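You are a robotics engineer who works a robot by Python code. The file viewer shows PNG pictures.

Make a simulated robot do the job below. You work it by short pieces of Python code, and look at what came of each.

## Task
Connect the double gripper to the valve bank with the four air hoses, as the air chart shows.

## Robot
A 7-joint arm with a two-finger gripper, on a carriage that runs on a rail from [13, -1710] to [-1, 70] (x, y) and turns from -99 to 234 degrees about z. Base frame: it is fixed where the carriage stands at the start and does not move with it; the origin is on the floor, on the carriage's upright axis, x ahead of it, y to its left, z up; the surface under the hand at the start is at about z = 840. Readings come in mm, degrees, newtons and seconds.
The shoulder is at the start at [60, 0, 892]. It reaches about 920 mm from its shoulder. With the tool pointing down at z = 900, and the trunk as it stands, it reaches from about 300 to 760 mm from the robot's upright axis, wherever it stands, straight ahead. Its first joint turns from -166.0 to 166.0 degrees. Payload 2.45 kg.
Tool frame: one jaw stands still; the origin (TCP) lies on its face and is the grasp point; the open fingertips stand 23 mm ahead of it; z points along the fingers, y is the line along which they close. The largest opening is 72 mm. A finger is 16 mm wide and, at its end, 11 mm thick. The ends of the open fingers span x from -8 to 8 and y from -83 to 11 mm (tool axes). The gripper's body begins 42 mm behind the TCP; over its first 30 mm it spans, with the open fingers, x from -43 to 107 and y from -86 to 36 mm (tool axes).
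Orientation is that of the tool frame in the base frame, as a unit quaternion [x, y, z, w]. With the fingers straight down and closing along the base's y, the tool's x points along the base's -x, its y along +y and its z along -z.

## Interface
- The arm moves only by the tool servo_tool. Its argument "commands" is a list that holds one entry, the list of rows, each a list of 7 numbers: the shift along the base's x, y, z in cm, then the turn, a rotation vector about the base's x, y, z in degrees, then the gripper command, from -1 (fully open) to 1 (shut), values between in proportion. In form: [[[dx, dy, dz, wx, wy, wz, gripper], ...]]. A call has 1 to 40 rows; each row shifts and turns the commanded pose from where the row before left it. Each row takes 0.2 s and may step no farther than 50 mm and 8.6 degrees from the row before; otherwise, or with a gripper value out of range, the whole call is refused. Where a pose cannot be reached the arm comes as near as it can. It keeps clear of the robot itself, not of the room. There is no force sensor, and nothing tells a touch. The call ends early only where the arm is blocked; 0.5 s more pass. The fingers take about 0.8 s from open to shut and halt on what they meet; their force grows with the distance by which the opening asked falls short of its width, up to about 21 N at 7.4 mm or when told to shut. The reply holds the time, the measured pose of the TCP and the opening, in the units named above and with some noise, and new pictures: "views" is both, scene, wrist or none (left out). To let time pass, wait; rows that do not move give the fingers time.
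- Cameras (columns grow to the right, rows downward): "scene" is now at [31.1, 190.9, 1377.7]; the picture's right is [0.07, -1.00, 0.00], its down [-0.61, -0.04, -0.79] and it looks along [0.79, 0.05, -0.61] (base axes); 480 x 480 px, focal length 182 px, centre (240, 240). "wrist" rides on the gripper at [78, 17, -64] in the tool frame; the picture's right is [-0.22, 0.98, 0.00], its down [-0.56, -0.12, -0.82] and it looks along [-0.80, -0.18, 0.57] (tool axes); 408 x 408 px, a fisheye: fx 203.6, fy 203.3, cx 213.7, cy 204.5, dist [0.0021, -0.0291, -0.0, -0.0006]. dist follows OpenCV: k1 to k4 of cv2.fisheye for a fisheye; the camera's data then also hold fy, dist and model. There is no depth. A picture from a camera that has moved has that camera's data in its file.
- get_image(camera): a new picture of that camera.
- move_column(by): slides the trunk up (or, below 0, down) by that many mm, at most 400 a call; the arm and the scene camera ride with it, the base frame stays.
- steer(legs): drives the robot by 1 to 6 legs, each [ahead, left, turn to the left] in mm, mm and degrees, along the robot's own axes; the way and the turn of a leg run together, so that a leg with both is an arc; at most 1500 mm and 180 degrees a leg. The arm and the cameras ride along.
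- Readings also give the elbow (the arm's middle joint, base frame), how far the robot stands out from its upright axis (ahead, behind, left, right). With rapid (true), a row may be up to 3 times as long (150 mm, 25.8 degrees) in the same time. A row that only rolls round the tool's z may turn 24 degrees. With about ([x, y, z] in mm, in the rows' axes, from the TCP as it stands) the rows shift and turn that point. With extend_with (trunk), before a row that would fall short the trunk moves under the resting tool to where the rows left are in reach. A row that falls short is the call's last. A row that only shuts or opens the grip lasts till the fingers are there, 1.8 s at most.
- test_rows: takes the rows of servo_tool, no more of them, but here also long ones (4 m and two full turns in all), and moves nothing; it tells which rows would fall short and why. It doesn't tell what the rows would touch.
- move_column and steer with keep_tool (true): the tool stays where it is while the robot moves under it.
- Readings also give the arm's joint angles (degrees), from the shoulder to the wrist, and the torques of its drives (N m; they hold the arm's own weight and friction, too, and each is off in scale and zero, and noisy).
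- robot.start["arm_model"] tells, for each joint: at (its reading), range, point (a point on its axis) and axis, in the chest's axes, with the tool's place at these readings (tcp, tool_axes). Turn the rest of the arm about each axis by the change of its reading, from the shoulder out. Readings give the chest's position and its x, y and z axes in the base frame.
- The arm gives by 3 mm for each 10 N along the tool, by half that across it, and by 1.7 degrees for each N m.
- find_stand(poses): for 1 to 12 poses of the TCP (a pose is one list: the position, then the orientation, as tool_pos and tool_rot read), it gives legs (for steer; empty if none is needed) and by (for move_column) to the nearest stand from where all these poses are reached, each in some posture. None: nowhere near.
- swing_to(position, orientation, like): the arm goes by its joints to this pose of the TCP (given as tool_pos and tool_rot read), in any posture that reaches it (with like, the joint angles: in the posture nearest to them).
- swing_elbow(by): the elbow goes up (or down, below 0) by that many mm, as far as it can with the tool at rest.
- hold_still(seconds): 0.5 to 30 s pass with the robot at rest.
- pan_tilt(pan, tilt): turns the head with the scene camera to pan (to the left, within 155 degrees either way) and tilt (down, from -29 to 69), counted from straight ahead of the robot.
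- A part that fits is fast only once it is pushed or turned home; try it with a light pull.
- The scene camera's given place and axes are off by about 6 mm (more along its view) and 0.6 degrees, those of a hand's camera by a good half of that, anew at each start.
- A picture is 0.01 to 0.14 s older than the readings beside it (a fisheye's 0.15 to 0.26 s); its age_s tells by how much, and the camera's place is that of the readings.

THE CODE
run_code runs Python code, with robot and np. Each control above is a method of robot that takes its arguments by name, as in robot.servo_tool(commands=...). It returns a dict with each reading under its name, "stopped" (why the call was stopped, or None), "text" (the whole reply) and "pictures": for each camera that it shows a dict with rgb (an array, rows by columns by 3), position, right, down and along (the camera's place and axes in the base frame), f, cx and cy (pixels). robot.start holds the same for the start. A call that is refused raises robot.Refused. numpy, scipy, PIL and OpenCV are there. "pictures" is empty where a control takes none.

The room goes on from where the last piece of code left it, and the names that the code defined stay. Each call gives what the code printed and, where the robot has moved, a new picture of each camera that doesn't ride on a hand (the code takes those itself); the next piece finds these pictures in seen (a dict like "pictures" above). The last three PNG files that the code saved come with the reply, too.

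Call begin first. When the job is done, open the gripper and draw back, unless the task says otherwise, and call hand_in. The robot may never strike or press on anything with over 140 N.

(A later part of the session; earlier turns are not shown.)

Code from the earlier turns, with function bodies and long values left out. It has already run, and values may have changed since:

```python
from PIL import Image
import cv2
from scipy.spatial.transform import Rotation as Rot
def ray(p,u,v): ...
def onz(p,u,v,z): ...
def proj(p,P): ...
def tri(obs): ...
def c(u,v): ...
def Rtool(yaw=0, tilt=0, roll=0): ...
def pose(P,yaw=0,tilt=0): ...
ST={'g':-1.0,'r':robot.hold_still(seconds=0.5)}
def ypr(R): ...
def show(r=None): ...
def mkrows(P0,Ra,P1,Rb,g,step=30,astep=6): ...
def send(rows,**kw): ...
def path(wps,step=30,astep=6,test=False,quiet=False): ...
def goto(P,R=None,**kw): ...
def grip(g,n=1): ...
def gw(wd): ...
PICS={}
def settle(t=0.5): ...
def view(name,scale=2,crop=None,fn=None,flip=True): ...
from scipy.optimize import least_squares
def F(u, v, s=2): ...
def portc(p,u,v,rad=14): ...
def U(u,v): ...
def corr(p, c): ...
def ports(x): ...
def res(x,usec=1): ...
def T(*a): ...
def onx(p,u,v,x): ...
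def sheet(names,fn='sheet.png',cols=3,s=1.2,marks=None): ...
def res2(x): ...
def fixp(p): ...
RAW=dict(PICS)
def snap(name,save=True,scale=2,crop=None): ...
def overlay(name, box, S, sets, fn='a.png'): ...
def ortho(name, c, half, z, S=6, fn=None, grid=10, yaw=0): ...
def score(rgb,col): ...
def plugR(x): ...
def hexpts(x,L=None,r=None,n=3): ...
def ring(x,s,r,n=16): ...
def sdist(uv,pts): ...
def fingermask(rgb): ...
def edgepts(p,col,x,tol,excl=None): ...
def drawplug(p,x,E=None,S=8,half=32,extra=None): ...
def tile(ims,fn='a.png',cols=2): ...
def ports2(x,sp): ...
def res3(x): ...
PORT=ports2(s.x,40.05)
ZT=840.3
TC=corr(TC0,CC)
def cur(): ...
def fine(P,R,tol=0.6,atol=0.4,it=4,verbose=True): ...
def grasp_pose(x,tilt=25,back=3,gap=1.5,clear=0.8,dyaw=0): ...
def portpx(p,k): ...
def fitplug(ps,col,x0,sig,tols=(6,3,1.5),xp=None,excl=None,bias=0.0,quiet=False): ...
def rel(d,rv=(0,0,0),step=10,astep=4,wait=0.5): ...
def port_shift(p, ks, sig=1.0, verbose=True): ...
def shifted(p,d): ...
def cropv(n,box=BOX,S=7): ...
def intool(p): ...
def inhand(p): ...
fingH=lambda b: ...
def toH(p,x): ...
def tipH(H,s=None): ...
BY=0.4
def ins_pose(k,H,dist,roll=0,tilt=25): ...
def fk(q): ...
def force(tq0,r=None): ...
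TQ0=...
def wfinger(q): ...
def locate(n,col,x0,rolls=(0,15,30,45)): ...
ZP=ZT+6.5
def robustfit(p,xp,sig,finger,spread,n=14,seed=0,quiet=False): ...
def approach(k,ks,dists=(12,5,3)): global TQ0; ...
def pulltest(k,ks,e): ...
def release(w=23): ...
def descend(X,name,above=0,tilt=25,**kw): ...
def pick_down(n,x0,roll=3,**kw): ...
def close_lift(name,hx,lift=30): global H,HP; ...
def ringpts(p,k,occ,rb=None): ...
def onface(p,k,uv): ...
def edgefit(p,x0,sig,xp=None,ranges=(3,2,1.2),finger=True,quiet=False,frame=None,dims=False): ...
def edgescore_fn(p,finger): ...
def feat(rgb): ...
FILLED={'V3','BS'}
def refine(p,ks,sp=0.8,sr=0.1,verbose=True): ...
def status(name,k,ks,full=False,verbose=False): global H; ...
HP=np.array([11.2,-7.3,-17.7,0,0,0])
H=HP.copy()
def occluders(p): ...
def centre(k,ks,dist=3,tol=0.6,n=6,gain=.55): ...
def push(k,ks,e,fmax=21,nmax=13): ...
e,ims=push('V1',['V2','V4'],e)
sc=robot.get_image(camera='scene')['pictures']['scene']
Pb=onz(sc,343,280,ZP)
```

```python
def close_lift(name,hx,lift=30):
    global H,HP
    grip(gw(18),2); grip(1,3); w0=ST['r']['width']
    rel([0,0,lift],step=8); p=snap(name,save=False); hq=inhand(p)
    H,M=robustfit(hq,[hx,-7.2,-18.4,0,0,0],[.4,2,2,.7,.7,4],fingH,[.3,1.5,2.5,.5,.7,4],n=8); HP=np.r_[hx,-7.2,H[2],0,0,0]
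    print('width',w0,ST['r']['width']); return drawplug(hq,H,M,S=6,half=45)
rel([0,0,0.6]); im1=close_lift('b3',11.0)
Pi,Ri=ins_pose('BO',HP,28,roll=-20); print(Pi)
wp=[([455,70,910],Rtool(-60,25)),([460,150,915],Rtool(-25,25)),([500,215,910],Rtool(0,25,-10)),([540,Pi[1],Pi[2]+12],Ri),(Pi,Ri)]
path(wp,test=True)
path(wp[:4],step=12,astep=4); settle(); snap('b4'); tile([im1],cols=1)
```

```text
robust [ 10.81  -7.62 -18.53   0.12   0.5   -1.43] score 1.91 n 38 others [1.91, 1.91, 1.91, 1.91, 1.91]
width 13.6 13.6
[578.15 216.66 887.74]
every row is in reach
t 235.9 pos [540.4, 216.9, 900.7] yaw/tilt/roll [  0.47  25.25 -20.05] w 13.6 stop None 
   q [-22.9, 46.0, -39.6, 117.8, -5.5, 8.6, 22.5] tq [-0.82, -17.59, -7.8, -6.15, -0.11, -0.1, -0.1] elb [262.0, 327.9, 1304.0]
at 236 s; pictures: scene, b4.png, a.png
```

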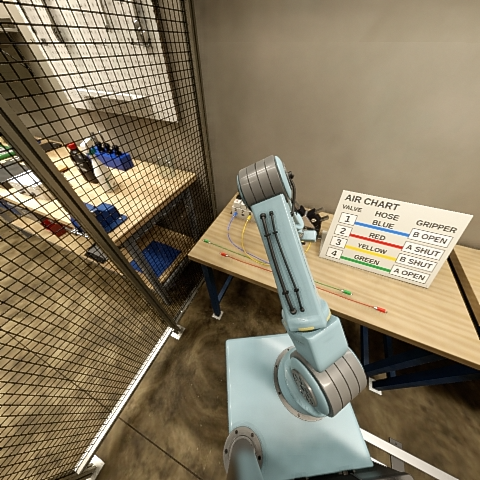

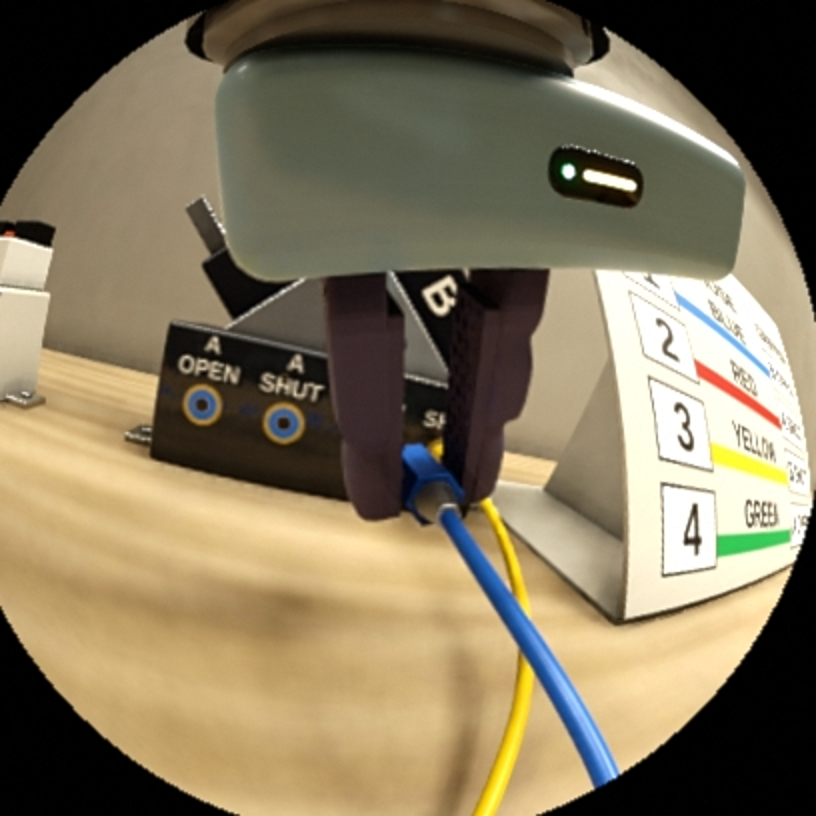

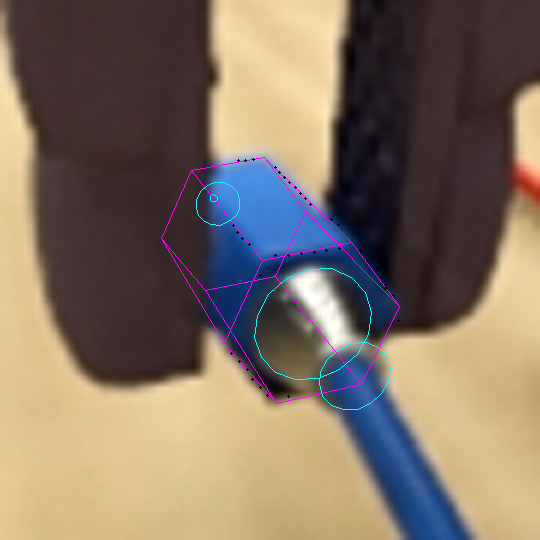

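```python
def approach(k,ks,dists=(13,7)):
    global TQ0
    e,im=status('a0',k,ks,full=True,verbose=True); ims=[im]; tq=[]
    for dd,g in zip(dists,(.9,.6)):
        rel([-dd-e[0],g*(-e[1]),g*(-e[2])],step=5); tq.append(ST['r']['joint torques'])
        e,im=status('a1',k,ks,verbose=True); ims.append(im)
    rel([-3.5-e[0],-.5*e[1],-.5*e[2]]); tq.append(ST['r']['joint torques'])
    e,im=centre(k,ks); ims.append(im); tq.append(ST['r']['joint torques'])
    TQ0=np.mean(tq[-3:],0); return e,ims
goto(Pi,Ri,step=10); settle()
e,ims=approach('BO',['AO','AS']); tile(ims); view('a1')
```

```text
t 237.6 pos [578.8, 216.3, 889.7] yaw/tilt/roll [  0.35  25.27 -20.02] w 13.6 stop None 
   q [-18.1, 48.8, -36.8, 111.0, -6.2, 11.5, 20.7] tq [-0.86, -19.25, -7.3, -5.98, -0.05, -0.27, -0.01] elb [288.2, 320.7, 1287.7]
robust [ 10.88  -7.77 -18.11  -0.58   0.58  -1.02] score 1.4 n 38 others [1.37, 1.37, 1.37, 1.37, 1.36]
  refine [ 1.82  0.39 -0.5  -0.01 -0.01  0.01] {'AO': 30, 'AS': 30} rms 0.219
a0 tip-port [-27.3   -1.84   1.41] yaw,pitch [-0.31  0.9 ] P [578.91 215.52 888.19] H [ 10.88  -7.77 -18.11  -0.58   0.58  -1.02] w 13.6
  refine [ 1.83 -0.62 -0.02  0.01 -0.03 -0.04] {'AO': 30, 'AS': 30} rms 0.219
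a1 tip-port [-12.61   1.57  -0.42] yaw,pitch [-0.32  0.86] P [593.54 218.96 886.41] H [ 10.93  -7.79 -18.15  -0.59   0.5   -0.16] w 13.6
  refine [ 2.45 -0.03 -0.87  0.01 -0.   -0.02] {'AO': 30, 'AS': 30} rms 0.23399999999999999
a1 tip-port [-7.7  -0.24 -0.27] yaw,pitch [-0.37  0.85] P [598.49 217.19 886.53] H [ 10.93  -7.78 -18.13  -0.53   0.56  -0.42] w 13.6
  refine [ 2.22 -0.61 -0.56 -0.   -0.02 -0.03] {'AO': 30, 'AS': 30} rms 0.24599999999999997
a1 tip-port [-3.31  0.51 -0.7 ] yaw,pitch [-0.35  0.81] P [602.87 217.88 886.12] H [ 10.93  -7.75 -18.1   -0.51   0.52  -0.81] w 13.6
  refine [ 2.61 -0.57 -0.81  0.   -0.01 -0.04] {'AO': 30, 'AS': 30} rms 0.237
a1 tip-port [-2.36 -0.18 -0.26] yaw,pitch [-0.27  0.9 ] P [603.81 217.19 886.52] H [ 10.92  -7.81 -18.12  -0.55   0.57  -0.3 ] w 13.6
at 243 s; pictures: scene, a.png, a1.png
```

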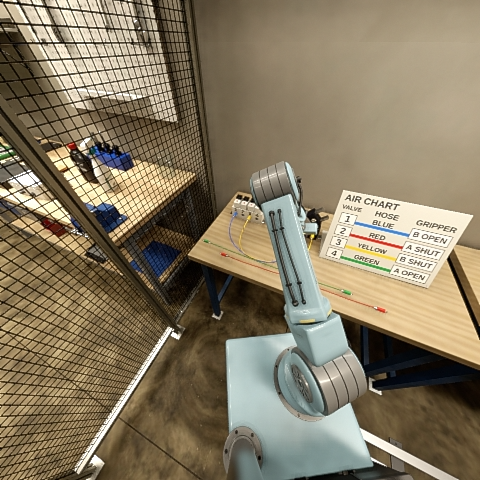

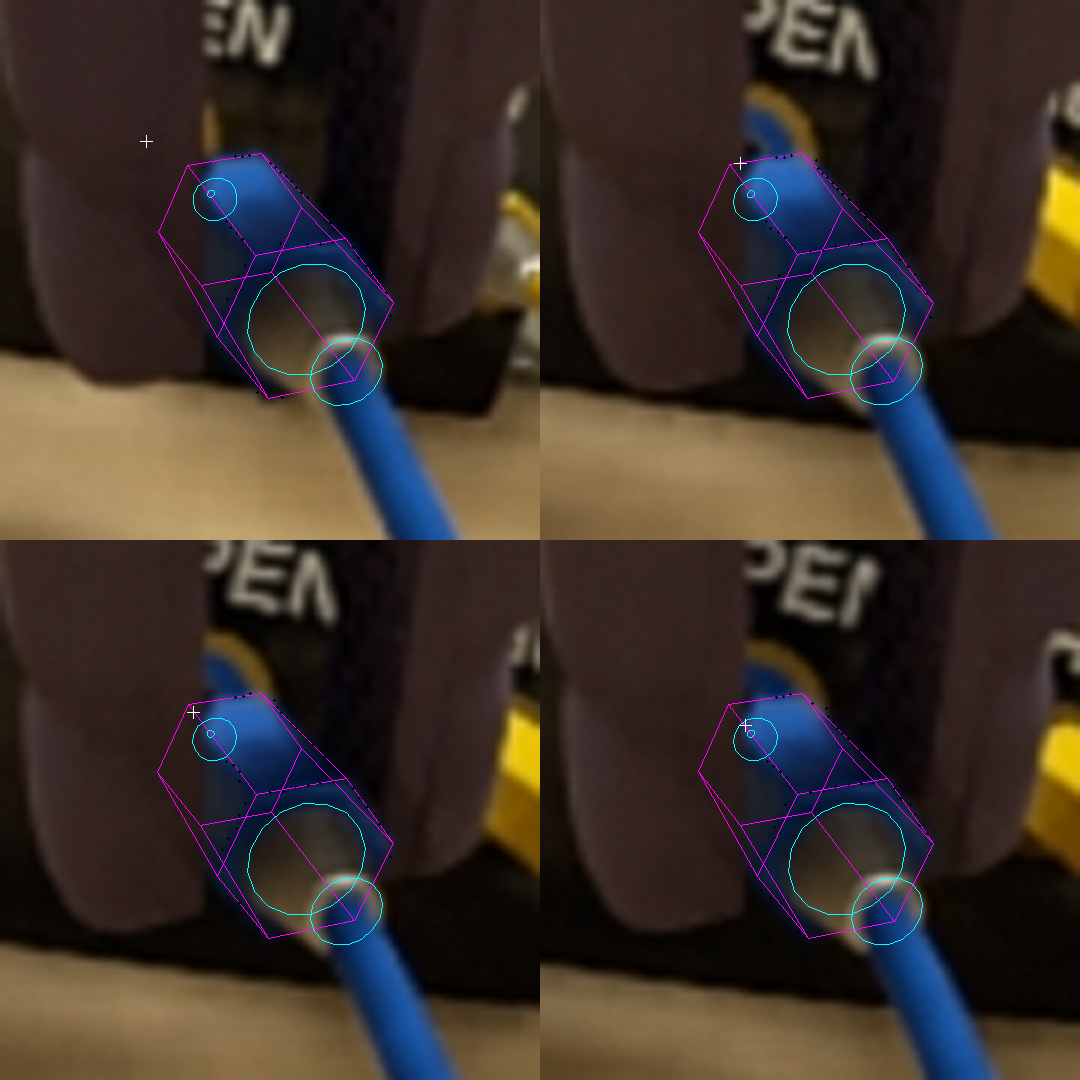

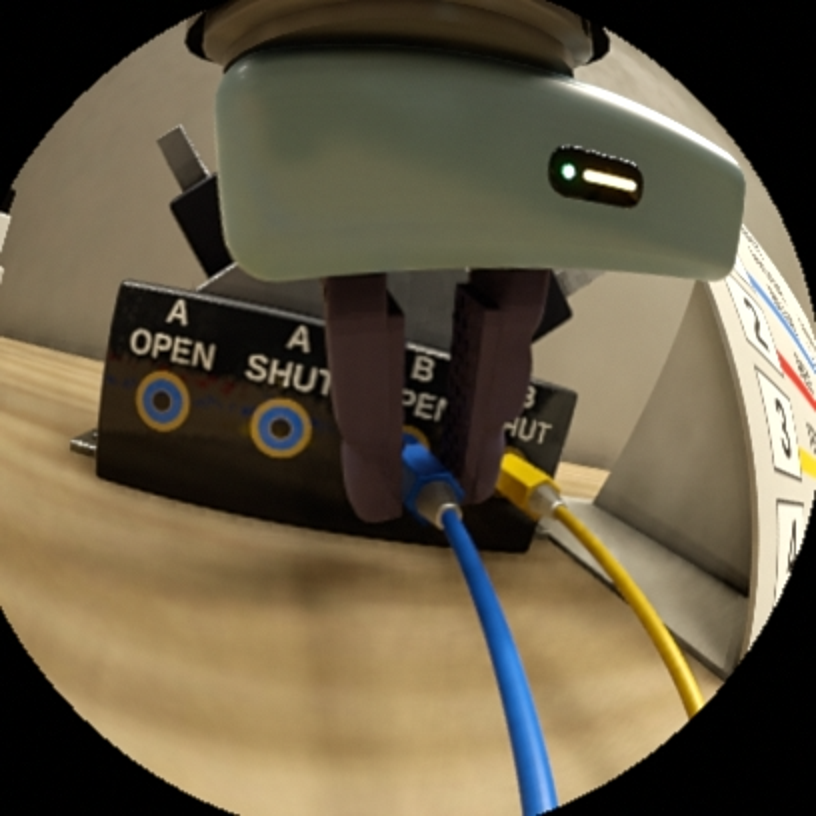

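```python
def refine(p,ks,sp=0.8,sr=0.1,verbose=True):
    def mk(d):
        q=dict(p); Rd=Rot.from_rotvec(d[3:6],degrees=True); q['position']=p['position']+d[:3]
        for k in('right','down','along'): q[k]=Rd.apply(p[k])
        q['R']=Rd*p['R']; q['P']=q['position']-q['R'].apply(TC['position']); return q
    d=np.zeros(7); rb=6.72 if ks[0][0]=='V' else 6.88
    for it in range(3):
        q=mk(d); occ=occluders(q); m={k:ringpts(q,k,occ,rb) for k in ks}; m={k:u for k,u in m.items() if len(u)>=4}
        if not m: print('  no rings'); return p
        def f(d):
            q=mk(d); z=np.concatenate([np.linalg.norm(onface(q,k,u),axis=1)-rb-d[6] for k,u in m.items()])/0.25
            z=np.sign(z)*np.sqrt(2*(np.sqrt(1+z*z)-1)+1e-12)
            return np.r_[z,d[:3]/sp,d[3:6]/sr,d[6]/.1]
        s=least_squares(f,d); d=s.x
    if verbose: print('  refine',d,{k:len(u) for k,u in m.items()},'rms %.2f'%(np.sqrt(np.mean(s.fun[:-7]**2))*.25))
    return mk(d)
e,im=centre('BO',['AO','AS'])
e,ims=push('BO',['AO','AS'],e); tile(ims[-2:]); ok=False
if e[0]>7.5: ok=pulltest('BO',['AO','AS'],e)
```

```text
refine [ 1.66 -0.76 -0.55  0.01  0.01 -0.05  0.13] {'AO': 30, 'AS': 30} rms 0.06
a1 tip-port [-3.3  -0.38 -0.08] yaw,pitch [-0.26  0.87] P [602.85 217.   886.74] H [ 10.94  -7.8  -18.15  -0.54   0.56   0.05] w 13.6
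cmd -1.3 F [-0.18  1.32 -0.15] a2 tip-port [-1.22 -1.01 -0.03] yaw,pitch [-0.25  0.9 ] P [604.97 216.29 886.73] H [ 10.92  -7.74 -18.08  -0.5    0.59  -0.04] w 13.6
cmd 0.7 F [ 0.35 -0.04 -0.32] a2 tip-port [ 0.82 -1.1  -0.15] yaw,pitch [-0.2   0.76] P [607.03 216.12 886.7 ] H [ 10.9   -7.68 -18.08  -0.44   0.52   0.65] w 13.6
cmd 2.7 F [ 2.15 -0.91  0.57] a2 tip-port [ 2.61 -0.77  0.05] yaw,pitch [0.   0.77] P [608.78 216.47 886.89] H [ 10.92  -7.77 -18.12  -0.27   0.57   0.45] w 13.6
cmd 4.7 F [ 4.31 -0.42 -1.69] a2 tip-port [ 3.37 -0.78  0.1 ] yaw,pitch [-0.23  0.74] P [609.59 216.55 886.96] H [ 10.92  -7.72 -18.13  -0.33   0.53   0.47] w 13.6
cmd 6.7 F [ 6.82 -0.8  -0.43] a2 tip-port [ 3.82 -0.86  0.04] yaw,pitch [-0.12  0.48] P [610.1  216.45 887.05] H [ 10.88  -7.78 -18.13  -0.28   0.46   0.05] w 13.6
cmd 8.7 F [ 9.36 -1.5   2.58] a2 tip-port [ 5.17 -0.89  0.03] yaw,pitch [-0.21  0.24] P [611.46 216.4  887.24] H [ 10.94  -7.75 -18.15  -0.42   0.48   0.88] w 13.6
cmd 10.7 F [11.44 -1.54  2.87] a2 tip-port [ 5.82 -0.92  0.07] yaw,pitch [-0.48  0.21] P [612.19 216.54 887.26] H [ 10.91  -7.78 -18.13  -0.5    0.44   0.61] w 13.6
cmd 12.7 F [12.53 -1.05  3.25] a2 tip-port [ 8.71 -0.92  0.19] yaw,pitch [-0.48  0.37] P [615.06 216.53 887.29] H [ 10.93  -7.75 -18.13  -0.46   0.55   0.54] w 13.6
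cmd 14.7 F [11.78 -0.31  3.43] a2 tip-port [ 9.89 -0.89  0.19] yaw,pitch [-0.39  0.39] P [616.24 216.53 887.26] H [ 10.92  -7.75 -18.09  -0.4    0.61  -0.23] w 13.6
cmd 16.7 F [18.12 -0.89  1.88] a2 tip-port [10.74 -0.92  0.06] yaw,pitch [-0.54  0.02] P [617.22 216.57 887.35] H [ 10.9   -7.76 -18.12  -0.41   0.54  -0.62] w 13.6
cmd 18.7 F [24.79 -1.81  3.02] a2 tip-port [10.67 -1.    0.03] yaw,pitch [-0.56 -0.16] P [617.19 216.57 887.47] H [ 10.93  -7.76 -18.19  -0.25   0.53  -0.66] w 13.6
cmd 11.2 F [ 2.08 -2.04  4.29] a3 tip-port [10.96 -0.87  0.14] yaw,pitch [0.09 0.63] P [617.16 216.26 887.11] H [ 10.89  -7.74 -18.13  -0.3    0.53  -1.07] w 13.6
cmd 9.2 F [-4.28 -2.32  4.79] a3 tip-port [10.92 -0.71  0.05] yaw,pitch [0.39 0.68] P [617.06 216.18 887.  ] H [ 10.89  -7.66 -18.12  -0.12   0.5   -0.65] w 13.6
cmd 7.7 F [-8.47 -1.89  4.01] a3 tip-port [10.72 -0.82  0.18] yaw,pitch [0.31 0.92] P [616.81 216.16 886.99] H [ 10.89  -7.71 -18.13  -0.24   0.53  -0.46] w 13.6
held [-2.01 -1.73  6.88]
at 258 s; pictures: scene, a.png
```

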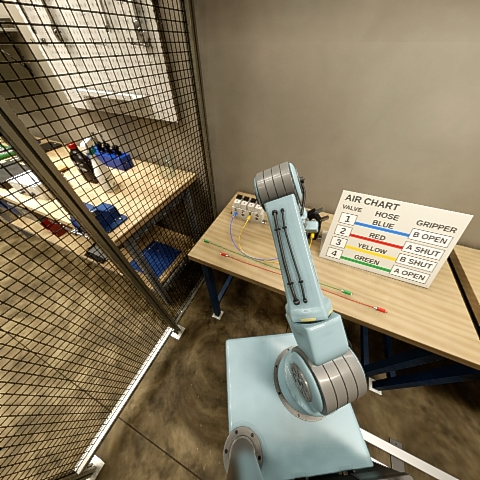

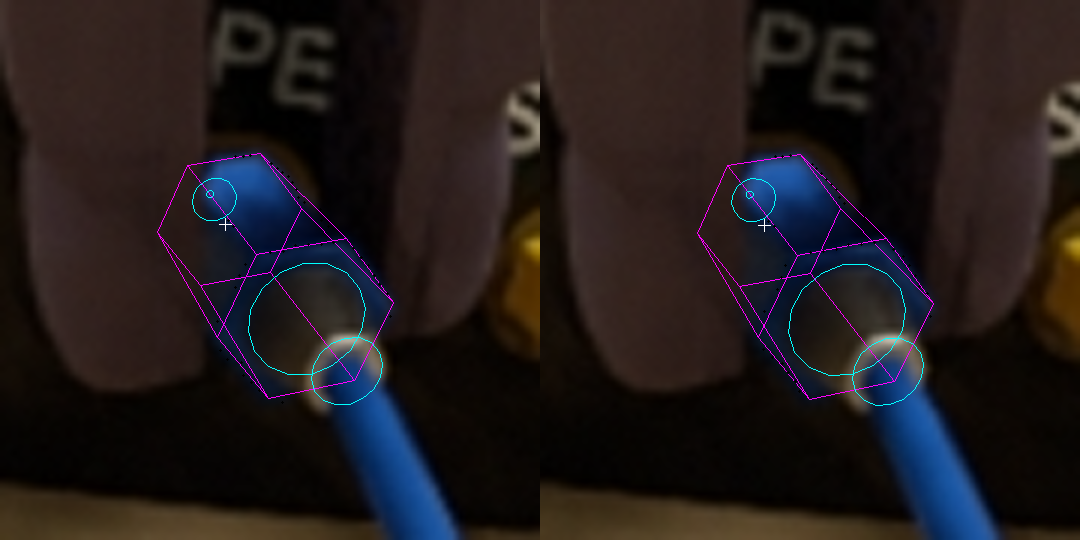

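```python
rel([0,0,-0.8]); release(); FILLED.add('BO'); rel([-25,5,12],step=10); snap('s6',save=False)
goto([440,330,1010],Rtool(0,-15)); settle(); snap('s7',save=False)
goto([400,520,980],Rtool(75,-10)); settle(); snap('s8',save=False)
sheet(['s6','s7','s8'],cols=3,s=1.5)
tile([ortho('s7',(470,330),280,ZT+3,S=1.5,grid=50),ortho('s8',(470,450),280,ZT+3,S=1.5,grid=50)])
```

```text
t 265.5 pos [439.3, 329.2, 1014.2] yaw/tilt/roll [  0.24 -14.95  -0.08] w 22.9 stop None 
   q [-10.7, 29.7, -16.2, 103.8, -4.5, 73.5, -5.1] tq [-0.4, -17.31, -1.11, -8.12, 0.14, 0.45, 0.0] elb [238.1, 240.8, 1380.1]
t 269.0 pos [399.3, 521.2, 982.4] yaw/tilt/roll [74.83 -9.9  -0.09] w 22.9 stop None 
   q [-22.1, 41.0, 0.8, 86.0, -25.5, 73.4, -40.5] tq [-0.14, -21.85, -0.12, -9.26, -0.01, 0.17, -0.01] elb [233.8, 327.0, 1325.9]
at 269 s; pictures: scene, sheet.png, a.png
```

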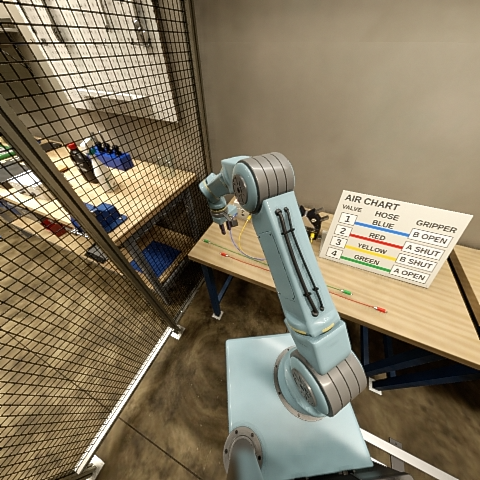

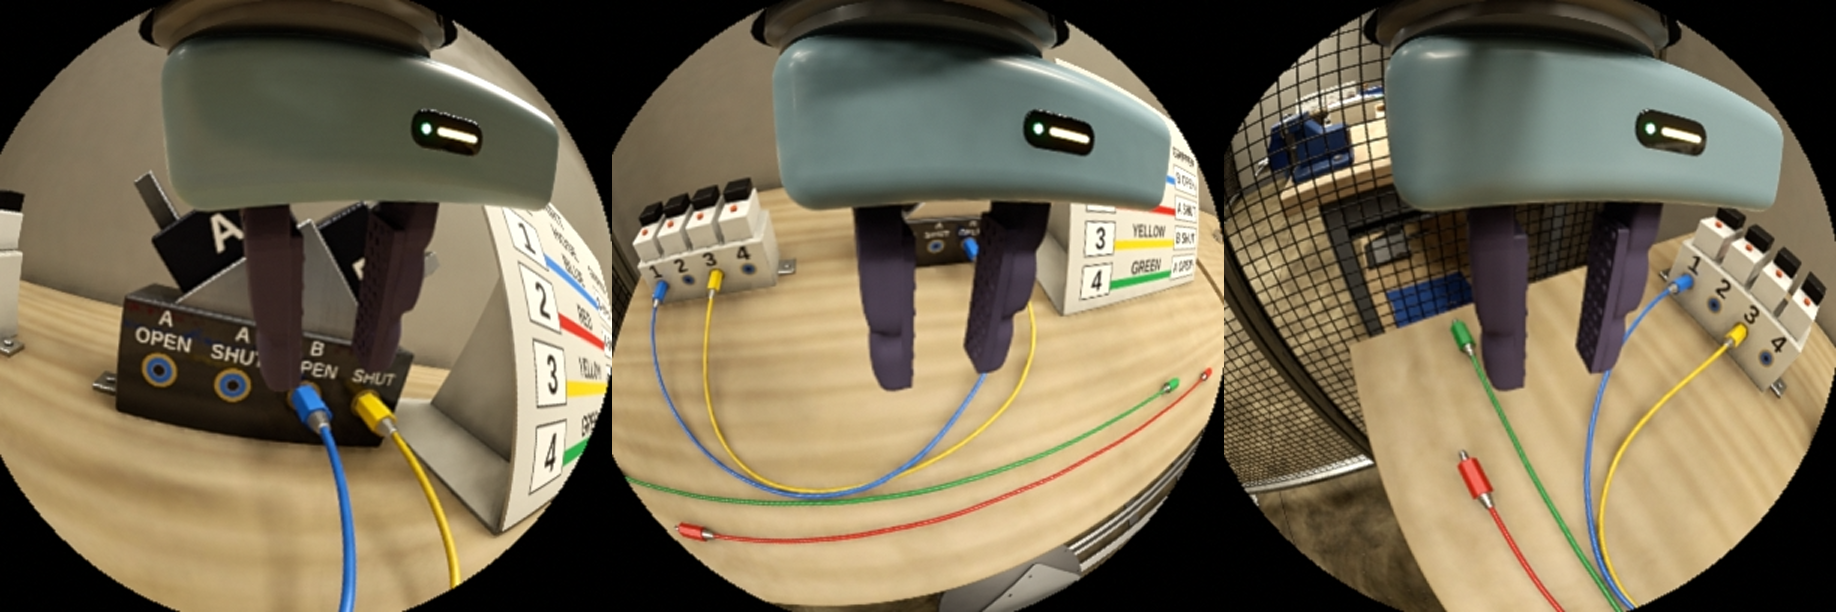

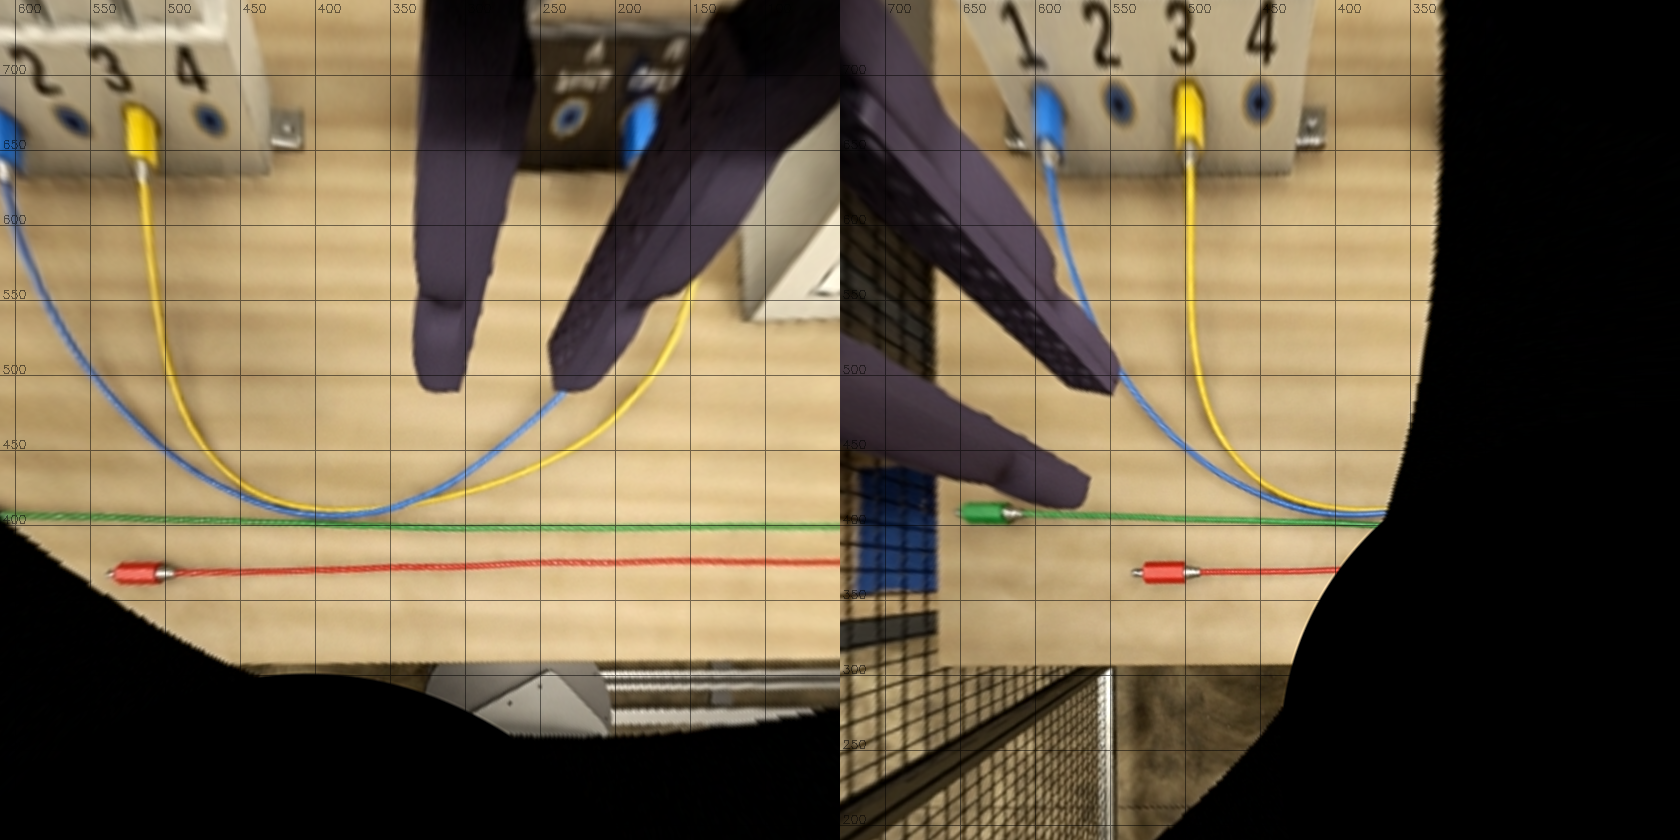

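```python
EY=np.array([-np.sin(np.radians(BY)),np.cos(np.radians(BY)),0]); EZ=np.array([0,0,1.]); TS=0.25
def facepts(k,pad=0):
    hy=(10 if k[0]=='V' else 18)+pad; z0,z1=((10,33) if k[0]=='V' else (10,33))
    ys=np.arange(hy,-hy-1e-6,-TS); zs=np.arange(z1+pad,z0-pad-1e-6,-TS)
    return PORT[k]+ys[None,:,None]*EY+zs[:,None,None]*EZ
def faceimg(p,k,pad=0):
    P=facepts(k,pad); uv=proj(p,P.reshape(-1,3)).astype(np.float32).reshape(*P.shape[:2],2)
    g=cv2.cvtColor(p['rgb'],cv2.COLOR_RGB2GRAY).astype(np.float32)
    return cv2.remap(g,uv[...,0],uv[...,1],cv2.INTER_CUBIC),uv
sv=set(FILLED); FILLED=set(); w_=ST['r']['width']
_occ=occluders; occluders=lambda p:[]
src={'V1':('v1',['V1','V2','V4']),'V2':('v1',['V1','V2','V4']),'V3':('v2',['V2','V3']),'V4':('v1',['V1','V2','V4']),'AO':('s6',['AO','AS']),'AS':('g2',['AS','BO','BS']),'BO':('g2',['AS','BO','BS']),'BS':('g2',['AS','BO','BS'])}
TPL={}
for k,(n,ks) in src.items(): TPL[k]=faceimg(refine(PICS[n],ks),k)[0]
occluders=_occ; FILLED=sv
Image.fromarray(np.clip(np.hstack([TPL[k] for k in TPL]),0,255).astype(np.uint8)).resize((1356,140)).save('a.png')
def labelobs(p,k,occ):
    pad=4; im,uv=faceimg(p,k,pad); n=int(pad/TS); t=TPL[k]; u=uv[n:-n,n:-n].reshape(-1,2)
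    m=np.ones(len(u),bool)
    for o in occ: m&=sdist(o,u)>2
    m&=np.hypot(u[:,0]-213.7,u[:,1]-204.5)<205
    m=m.reshape(t.shape)
    if m.mean()<0.55: return None
    r=cv2.matchTemplate(im,t,cv2.TM_CCOEFF_NORMED,mask=m.astype(np.float32)); i,j=np.unravel_index(np.nanargmax(r),r.shape)
    if r[i,j]<0.8 or i in(0,r.shape[0]-1) or j in(0,r.shape[1]-1): return None
    sp=lambda a,b,c:.5*(a-c)/(a-2*b+c)
    di=i+sp(*r[i-1:i+2,j])-n; dj=j+sp(*r[i,j-1:j+2])-n
    gy,gx=np.gradient(t); w=(gx**2+gy**2)*m; X=(facepts(k)*w[...,None]).sum((0,1))/w.sum()
    return X,proj(p,X-EY*dj*TS-EZ*di*TS)[0],float(r[i,j])
def refine(p,ks,sp=0.8,sr=0.1,verbose=True,labels=True,rings=True):
    def mk(d):
        q=dict(p); Rd=Rot.from_rotvec(d[3:6],degrees=True); q['position']=p['position']+d[:3]
        for k in('right','down','along'): q[k]=Rd.apply(p[k])
        q['R']=Rd*p['R']; q['P']=q['position']-q['R'].apply(TC['position']); return q
    d=np.zeros(7); V=ks[0][0]=='V'; rb=6.72 if V else 6.95
    for it in range(3):
        q=mk(d); occ=occluders(q); m={k:ringpts(q,k,occ,rb) for k in ks if k not in FILLED and rings}; m={k:u for k,u in m.items() if len(u)>=5}
        lb={k:labelobs(q,k,occ) for k in PORT if (k[0]=='V')==V and labels}; lb={k:o for k,o in lb.items() if o}
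        if not m and not lb: print('  no landmarks'); return p
        def f(d):
            q=mk(d); z=np.concatenate([(np.linalg.norm(onface(q,k,u),axis=1)-rb-d[6])/.25 for k,u in m.items()]+[(proj(q,o[0])[0]-o[1])/.2 for o in lb.values()])
            z=np.sign(z)*np.sqrt(2*(np.sqrt(1+z*z)-1)+1e-12)
            return np.r_[z,d[:3]/sp,d[3:6]/sr,d[6]/.1]
        s=least_squares(f,d); d=s.x
    if verbose: print('  refine',d,{k:len(u) for k,u in m.items()},{k:round(o[2],2) for k,o in lb.items()},'rms %.2f'%np.sqrt(np.mean(s.fun[:-7]**2)))
    return mk(d)
ST['r']['width']=13.6
for n,ks in(('a3',['AO','AS']),('a1',['AO','AS']),('i2',['V1','V2']),('i3',['V1','V2'])):
    p=fixp(RAW[n]); FILLED=set()
    print(n,refine(p,ks,labels=False)['P'],refine(p,ks,rings=False)['P'])
FILLED=sv; ST['r']['width']=w_
```

```text
refine [ 0.06 -0.3   0.19 -0.01 -0.01  0.    0.16] {'V1': 30, 'V2': 30, 'V4': 30} rms 0.07
  refine [ 0.06 -0.3   0.19 -0.01 -0.01  0.    0.16] {'V1': 30, 'V2': 30, 'V4': 30} rms 0.07
  refine [ 1.28 -0.58 -0.41  0.01 -0.    0.03  0.14] {'V2': 30, 'V3': 30} rms 0.06
  refine [ 0.06 -0.3   0.19 -0.01 -0.01  0.    0.16] {'V1': 30, 'V2': 30, 'V4': 30} rms 0.07
  refine [ 0.78 -0.31  0.24  0.01 -0.02 -0.02  0.07] {'AO': 30, 'AS': 30} rms 0.05
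  refine [ 0.61 -0.21 -0.65  0.    0.02  0.01  0.  ] {'AS': 30, 'BO': 30, 'BS': 30} rms 0.07
  refine [ 0.61 -0.21 -0.65  0.    0.02  0.01  0.  ] {'AS': 30, 'BO': 30, 'BS': 30} rms 0.07
  refine [ 0.61 -0.21 -0.65  0.    0.02  0.01  0.  ] {'AS': 30, 'BO': 30, 'BS': 30} rms 0.07
  refine [ 1.3  -0.97 -0.35  0.01  0.   -0.04  0.1 ] {'AO': 30, 'AS': 30} {} rms 0.22
  refine [ 1.28 -0.97 -0.35  0.01  0.01 -0.02  0.  ] {} {'AO': 0.97, 'AS': 0.84, 'BS': 0.86} rms 0.31
a3 [616.77 216.15 887.  ] [616.75 216.17 886.98]
  refine [ 1.64 -0.76 -0.55  0.01  0.01 -0.05  0.07] {'AO': 30, 'AS': 30} {} rms 0.23
  refine [ 1.19 -0.82 -0.54 -0.02  0.02 -0.04  0.  ] {} {'AO': 0.97, 'AS': 0.87} rms 0.67
a1 [602.83 216.99 886.75] [602.39 216.95 886.76]
  refine [ 1.81 -0.38 -0.39  0.01 -0.01 -0.05  0.27] {'V1': 30, 'V2': 30} {} rms 0.20
  refine [ 1.11 -0.56 -0.25  0.01  0.   -0.04  0.  ] {} {'V1': 0.98, 'V2': 0.98} rms 0.62
i2 [602.12 500.46 890.93] [601.42 500.28 891.04]
  refine [ 0.87 -0.25 -0.87  0.    0.01 -0.02  0.28] {'V1': 30, 'V2': 30} {} rms 0.24
  refine [ 0.7  -0.31 -0.86  0.    0.02 -0.03  0.  ] {} {'V1': 0.99, 'V2': 0.98} rms 0.37
i3 [613.59 501.   892.08] [613.41 500.92 892.08]
at 269 s; pictures: a.png
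```

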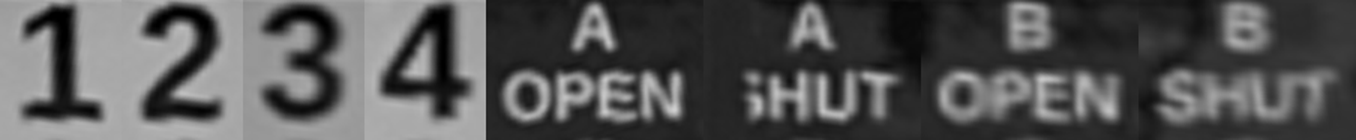

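```python
_occ=occluders; occluders=lambda p:[]; sv=set(FILLED); FILLED=set()
TPL['AS']=faceimg(refine(PICS['g3'],['AS','BO'],labels=False),'AS')[0]
occluders=_occ; FILLED=sv
grip(gw(28),1)
goto([400,660,930],Rtool(90,0)); settle(); snap('n0')
d,rv,x=pick_down('n0',[408,631,ZP,89,0,0])
```

```text
refine [ 0.32  1.26 -0.32  0.06  0.01  0.04 -0.03] {'AS': 30, 'BO': 30} {} rms 0.21
t 271.6 pos [402.1, 661.8, 930.6] yaw/tilt/roll [89.84 -0.08  0.08] w 27.6 stop None 
   q [-25.8, 57.3, 6.5, 60.9, -26.4, 73.3, -48.8] tq [-0.84, -25.65, 1.67, -9.79, -0.17, 0.15, -0.05] elb [256.2, 395.4, 1229.1]
robust [406.84 628.24 846.74  88.84   0.08   1.49] score 1.97 n 87 others [1.97, 1.96, 1.96, 1.96, 1.96]
t 273.9 pos [401.2, 620.2, 877.4] yaw/tilt/roll [88.82 25.32 -0.07] w 27.6 stop None 
   q [-9.4, 52.1, 20.9, 92.1, -7.0, 20.3, -43.1] tq [-0.34, -23.41, 4.44, -8.18, -0.01, -0.47, -0.04] elb [309.4, 321.8, 1265.3]
robust [406.68 630.61 845.85  89.23   0.98  -0.31] score 2.0 n 53 others [2.0, 2.0, 2.0, 2.0, 1.99]
 move [-1.49  1.08 -8.49] [-0.33  0.16  0.49] P [399.02 618.01 876.87] tool [401.4, 620.1, 877.7]
[-0.01 -0.22  0.55]
robust [408.2  630.21 845.34  88.38   1.28  -1.06] score 1.87 n 51 others [1.87, 1.87, 1.87, 1.87, 1.87]
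 move [-0.19  0.24 -3.23] [-0.11 -0.14 -0.91] P [399.06 618.59 867.41] tool [400.0, 620.9, 868.6]
[-0.27 -0.7   0.07]
robust [408.55 631.68 846.74  88.29   1.38  -0.18] score 1.85 n 46 others [1.85, 1.85, 1.85, 1.85, 1.85]
 move [-0.16  0.68 -1.32] [ 0.2  -0.12 -0.  ] P [399.36 619.63 866.58] tool [400.2, 621.6, 866.5]
at 277 s; pictures: scene, n0.png, a.png
```

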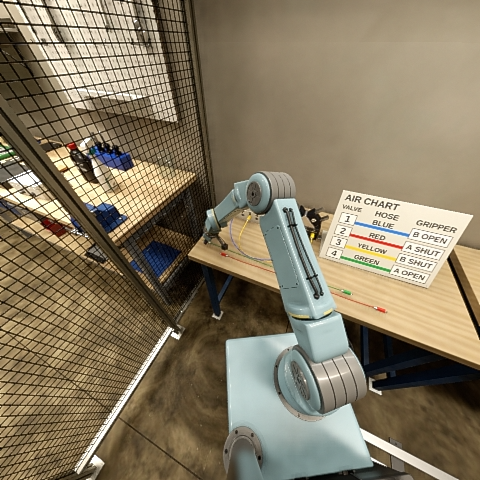

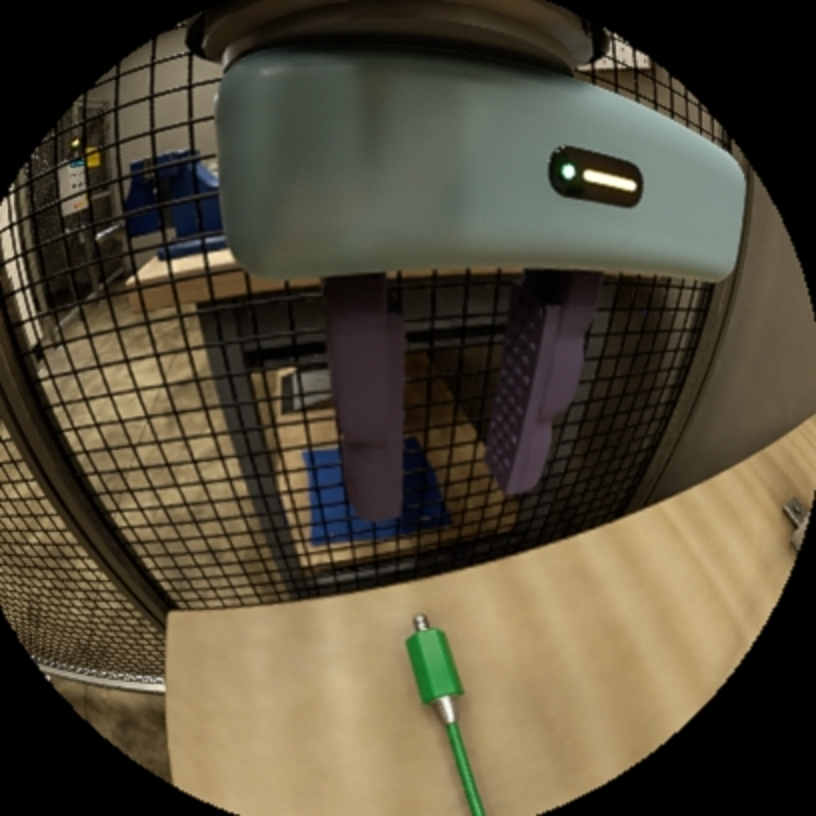

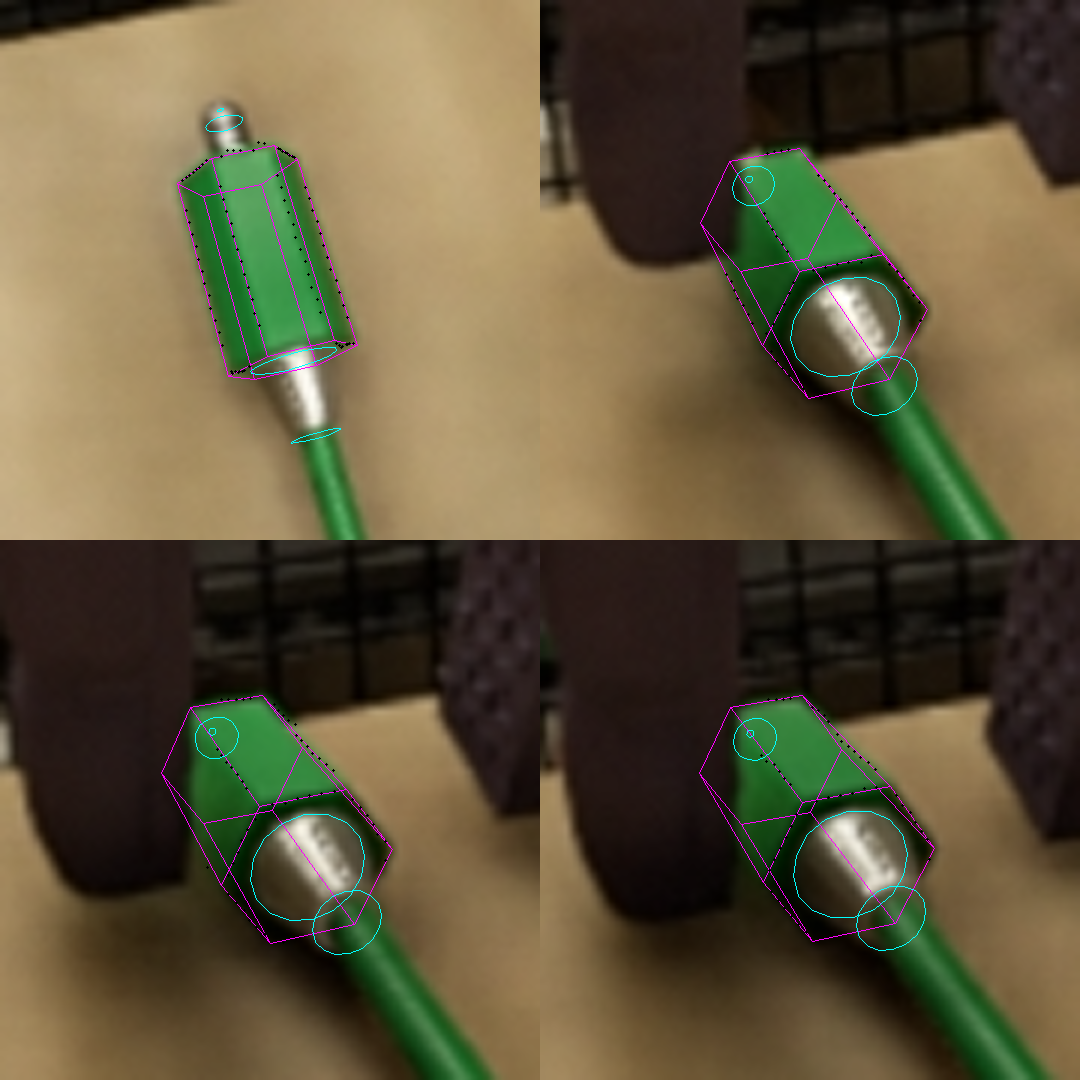

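```python
rel([0,0,-0.7]); im1=close_lift('n1',11.0,lift=35)
Pi,Ri=ins_pose('V4',HP,28); print(Pi)
wp=[([440,570,918],Rtool(55,25)),([490,490,918],Rtool(15,25)),([545,Pi[1],905],Ri),(Pi,Ri)]
path(wp,test=True)
assert ST['r']['width']>11
path(wp,step=12,astep=4); settle()
e,ims=approach('V4',['V2']); tile([im1]+ims[1:]); view('a1')
```

```text
robust [ 10.83  -7.28 -18.2   -0.18   0.41  -1.8 ] score 1.35 n 36 others [1.35, 1.35, 1.35, 1.35, 1.35]
width 13.4 13.4
[576.34 460.96 891.2 ]
every row is in reach
t 287.6 pos [577.7, 462.0, 891.0] yaw/tilt/roll [ 0.78 25.4  -0.18] w 13.4 stop None 
   q [-29.1, 54.5, -31.9, 88.7, 15.9, 26.7, 16.1] tq [-0.1, -23.54, -6.45, -8.15, 0.02, -0.43, -0.09] elb [251.4, 384.3, 1255.8]
robust [ 11.1   -7.25 -18.62   0.57  -0.99  -1.05] score 1.4 n 34 others [1.38, 1.38, 1.37, 1.37, 1.37]
  refine [ 1.81 -0.55 -0.06  0.   -0.01 -0.07  0.21] {'V2': 30} {'V1': 0.98, 'V2': 0.99, 'V3': 0.98} rms 0.30
a0 tip-port [-26.85   1.12  -1.49] yaw,pitch [ 0.92 -0.76] P [577.28 461.96 890.35] H [ 11.1   -7.25 -18.62   0.57  -0.99  -1.05] w 13.4
  refine [ 1.49  0.34 -0.72  0.02  0.01 -0.03  0.24] {'V2': 30} {'V1': 0.98, 'V2': 0.99, 'V3': 0.97} rms 0.28
a1 tip-port [-13.61   0.2    0.93] yaw,pitch [1.07 0.26] P [590.56 460.76 892.02] H [ 11.05  -7.03 -18.27   0.71   0.02  -1.9 ] w 13.4
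  refine [ 2.2  -0.09 -0.57 -0.01 -0.   -0.06  0.23] {'V2': 30} {'V1': 0.97, 'V2': 0.98, 'V3': 0.96} rms 0.28
a1 tip-port [-6.8   0.03  0.45] yaw,pitch [0.76 0.18] P [597.42 460.79 891.56] H [ 11.02  -7.1  -18.24   0.5   -0.01  -1.92] w 13.4
  refine [ 0.92 -0.29 -0.75  0.01  0.02 -0.04  0.23] {'V2': 30} {'V1': 0.98, 'V2': 0.99, 'V3': 0.97} rms 0.26
a1 tip-port [-2.92 -0.08  0.71] yaw,pitch [0.49 0.2 ] P [601.28 460.79 891.74] H [ 11.03  -7.11 -18.17   0.16  -0.01  -2.23] w 13.4
  refine [ 0.91 -0.27 -0.76  0.01  0.02 -0.04  0.22] {'V2': 30} {'V1': 0.98, 'V2': 0.99, 'V3': 0.97} rms 0.26
a1 tip-port [-2.93 -0.08  0.71] yaw,pitch [0.49 0.29] P [601.27 460.81 891.74] H [ 11.03  -7.13 -18.21   0.16   0.07  -2.11] w 13.4
  refine [ 0.8  -0.69 -0.99 -0.04  0.03 -0.05  0.23] {'V2': 30} {'V1': 0.98, 'V2': 0.98, 'V3': 0.96} rms 0.28
a1 tip-port [-3.95 -0.25 -0.36] yaw,pitch [0.75 0.06] P [600.31 460.41 890.72] H [ 11.    -7.01 -18.15   0.41  -0.05  -1.28] w 13.4
at 293 s; pictures: scene, a.png, a1.png
```

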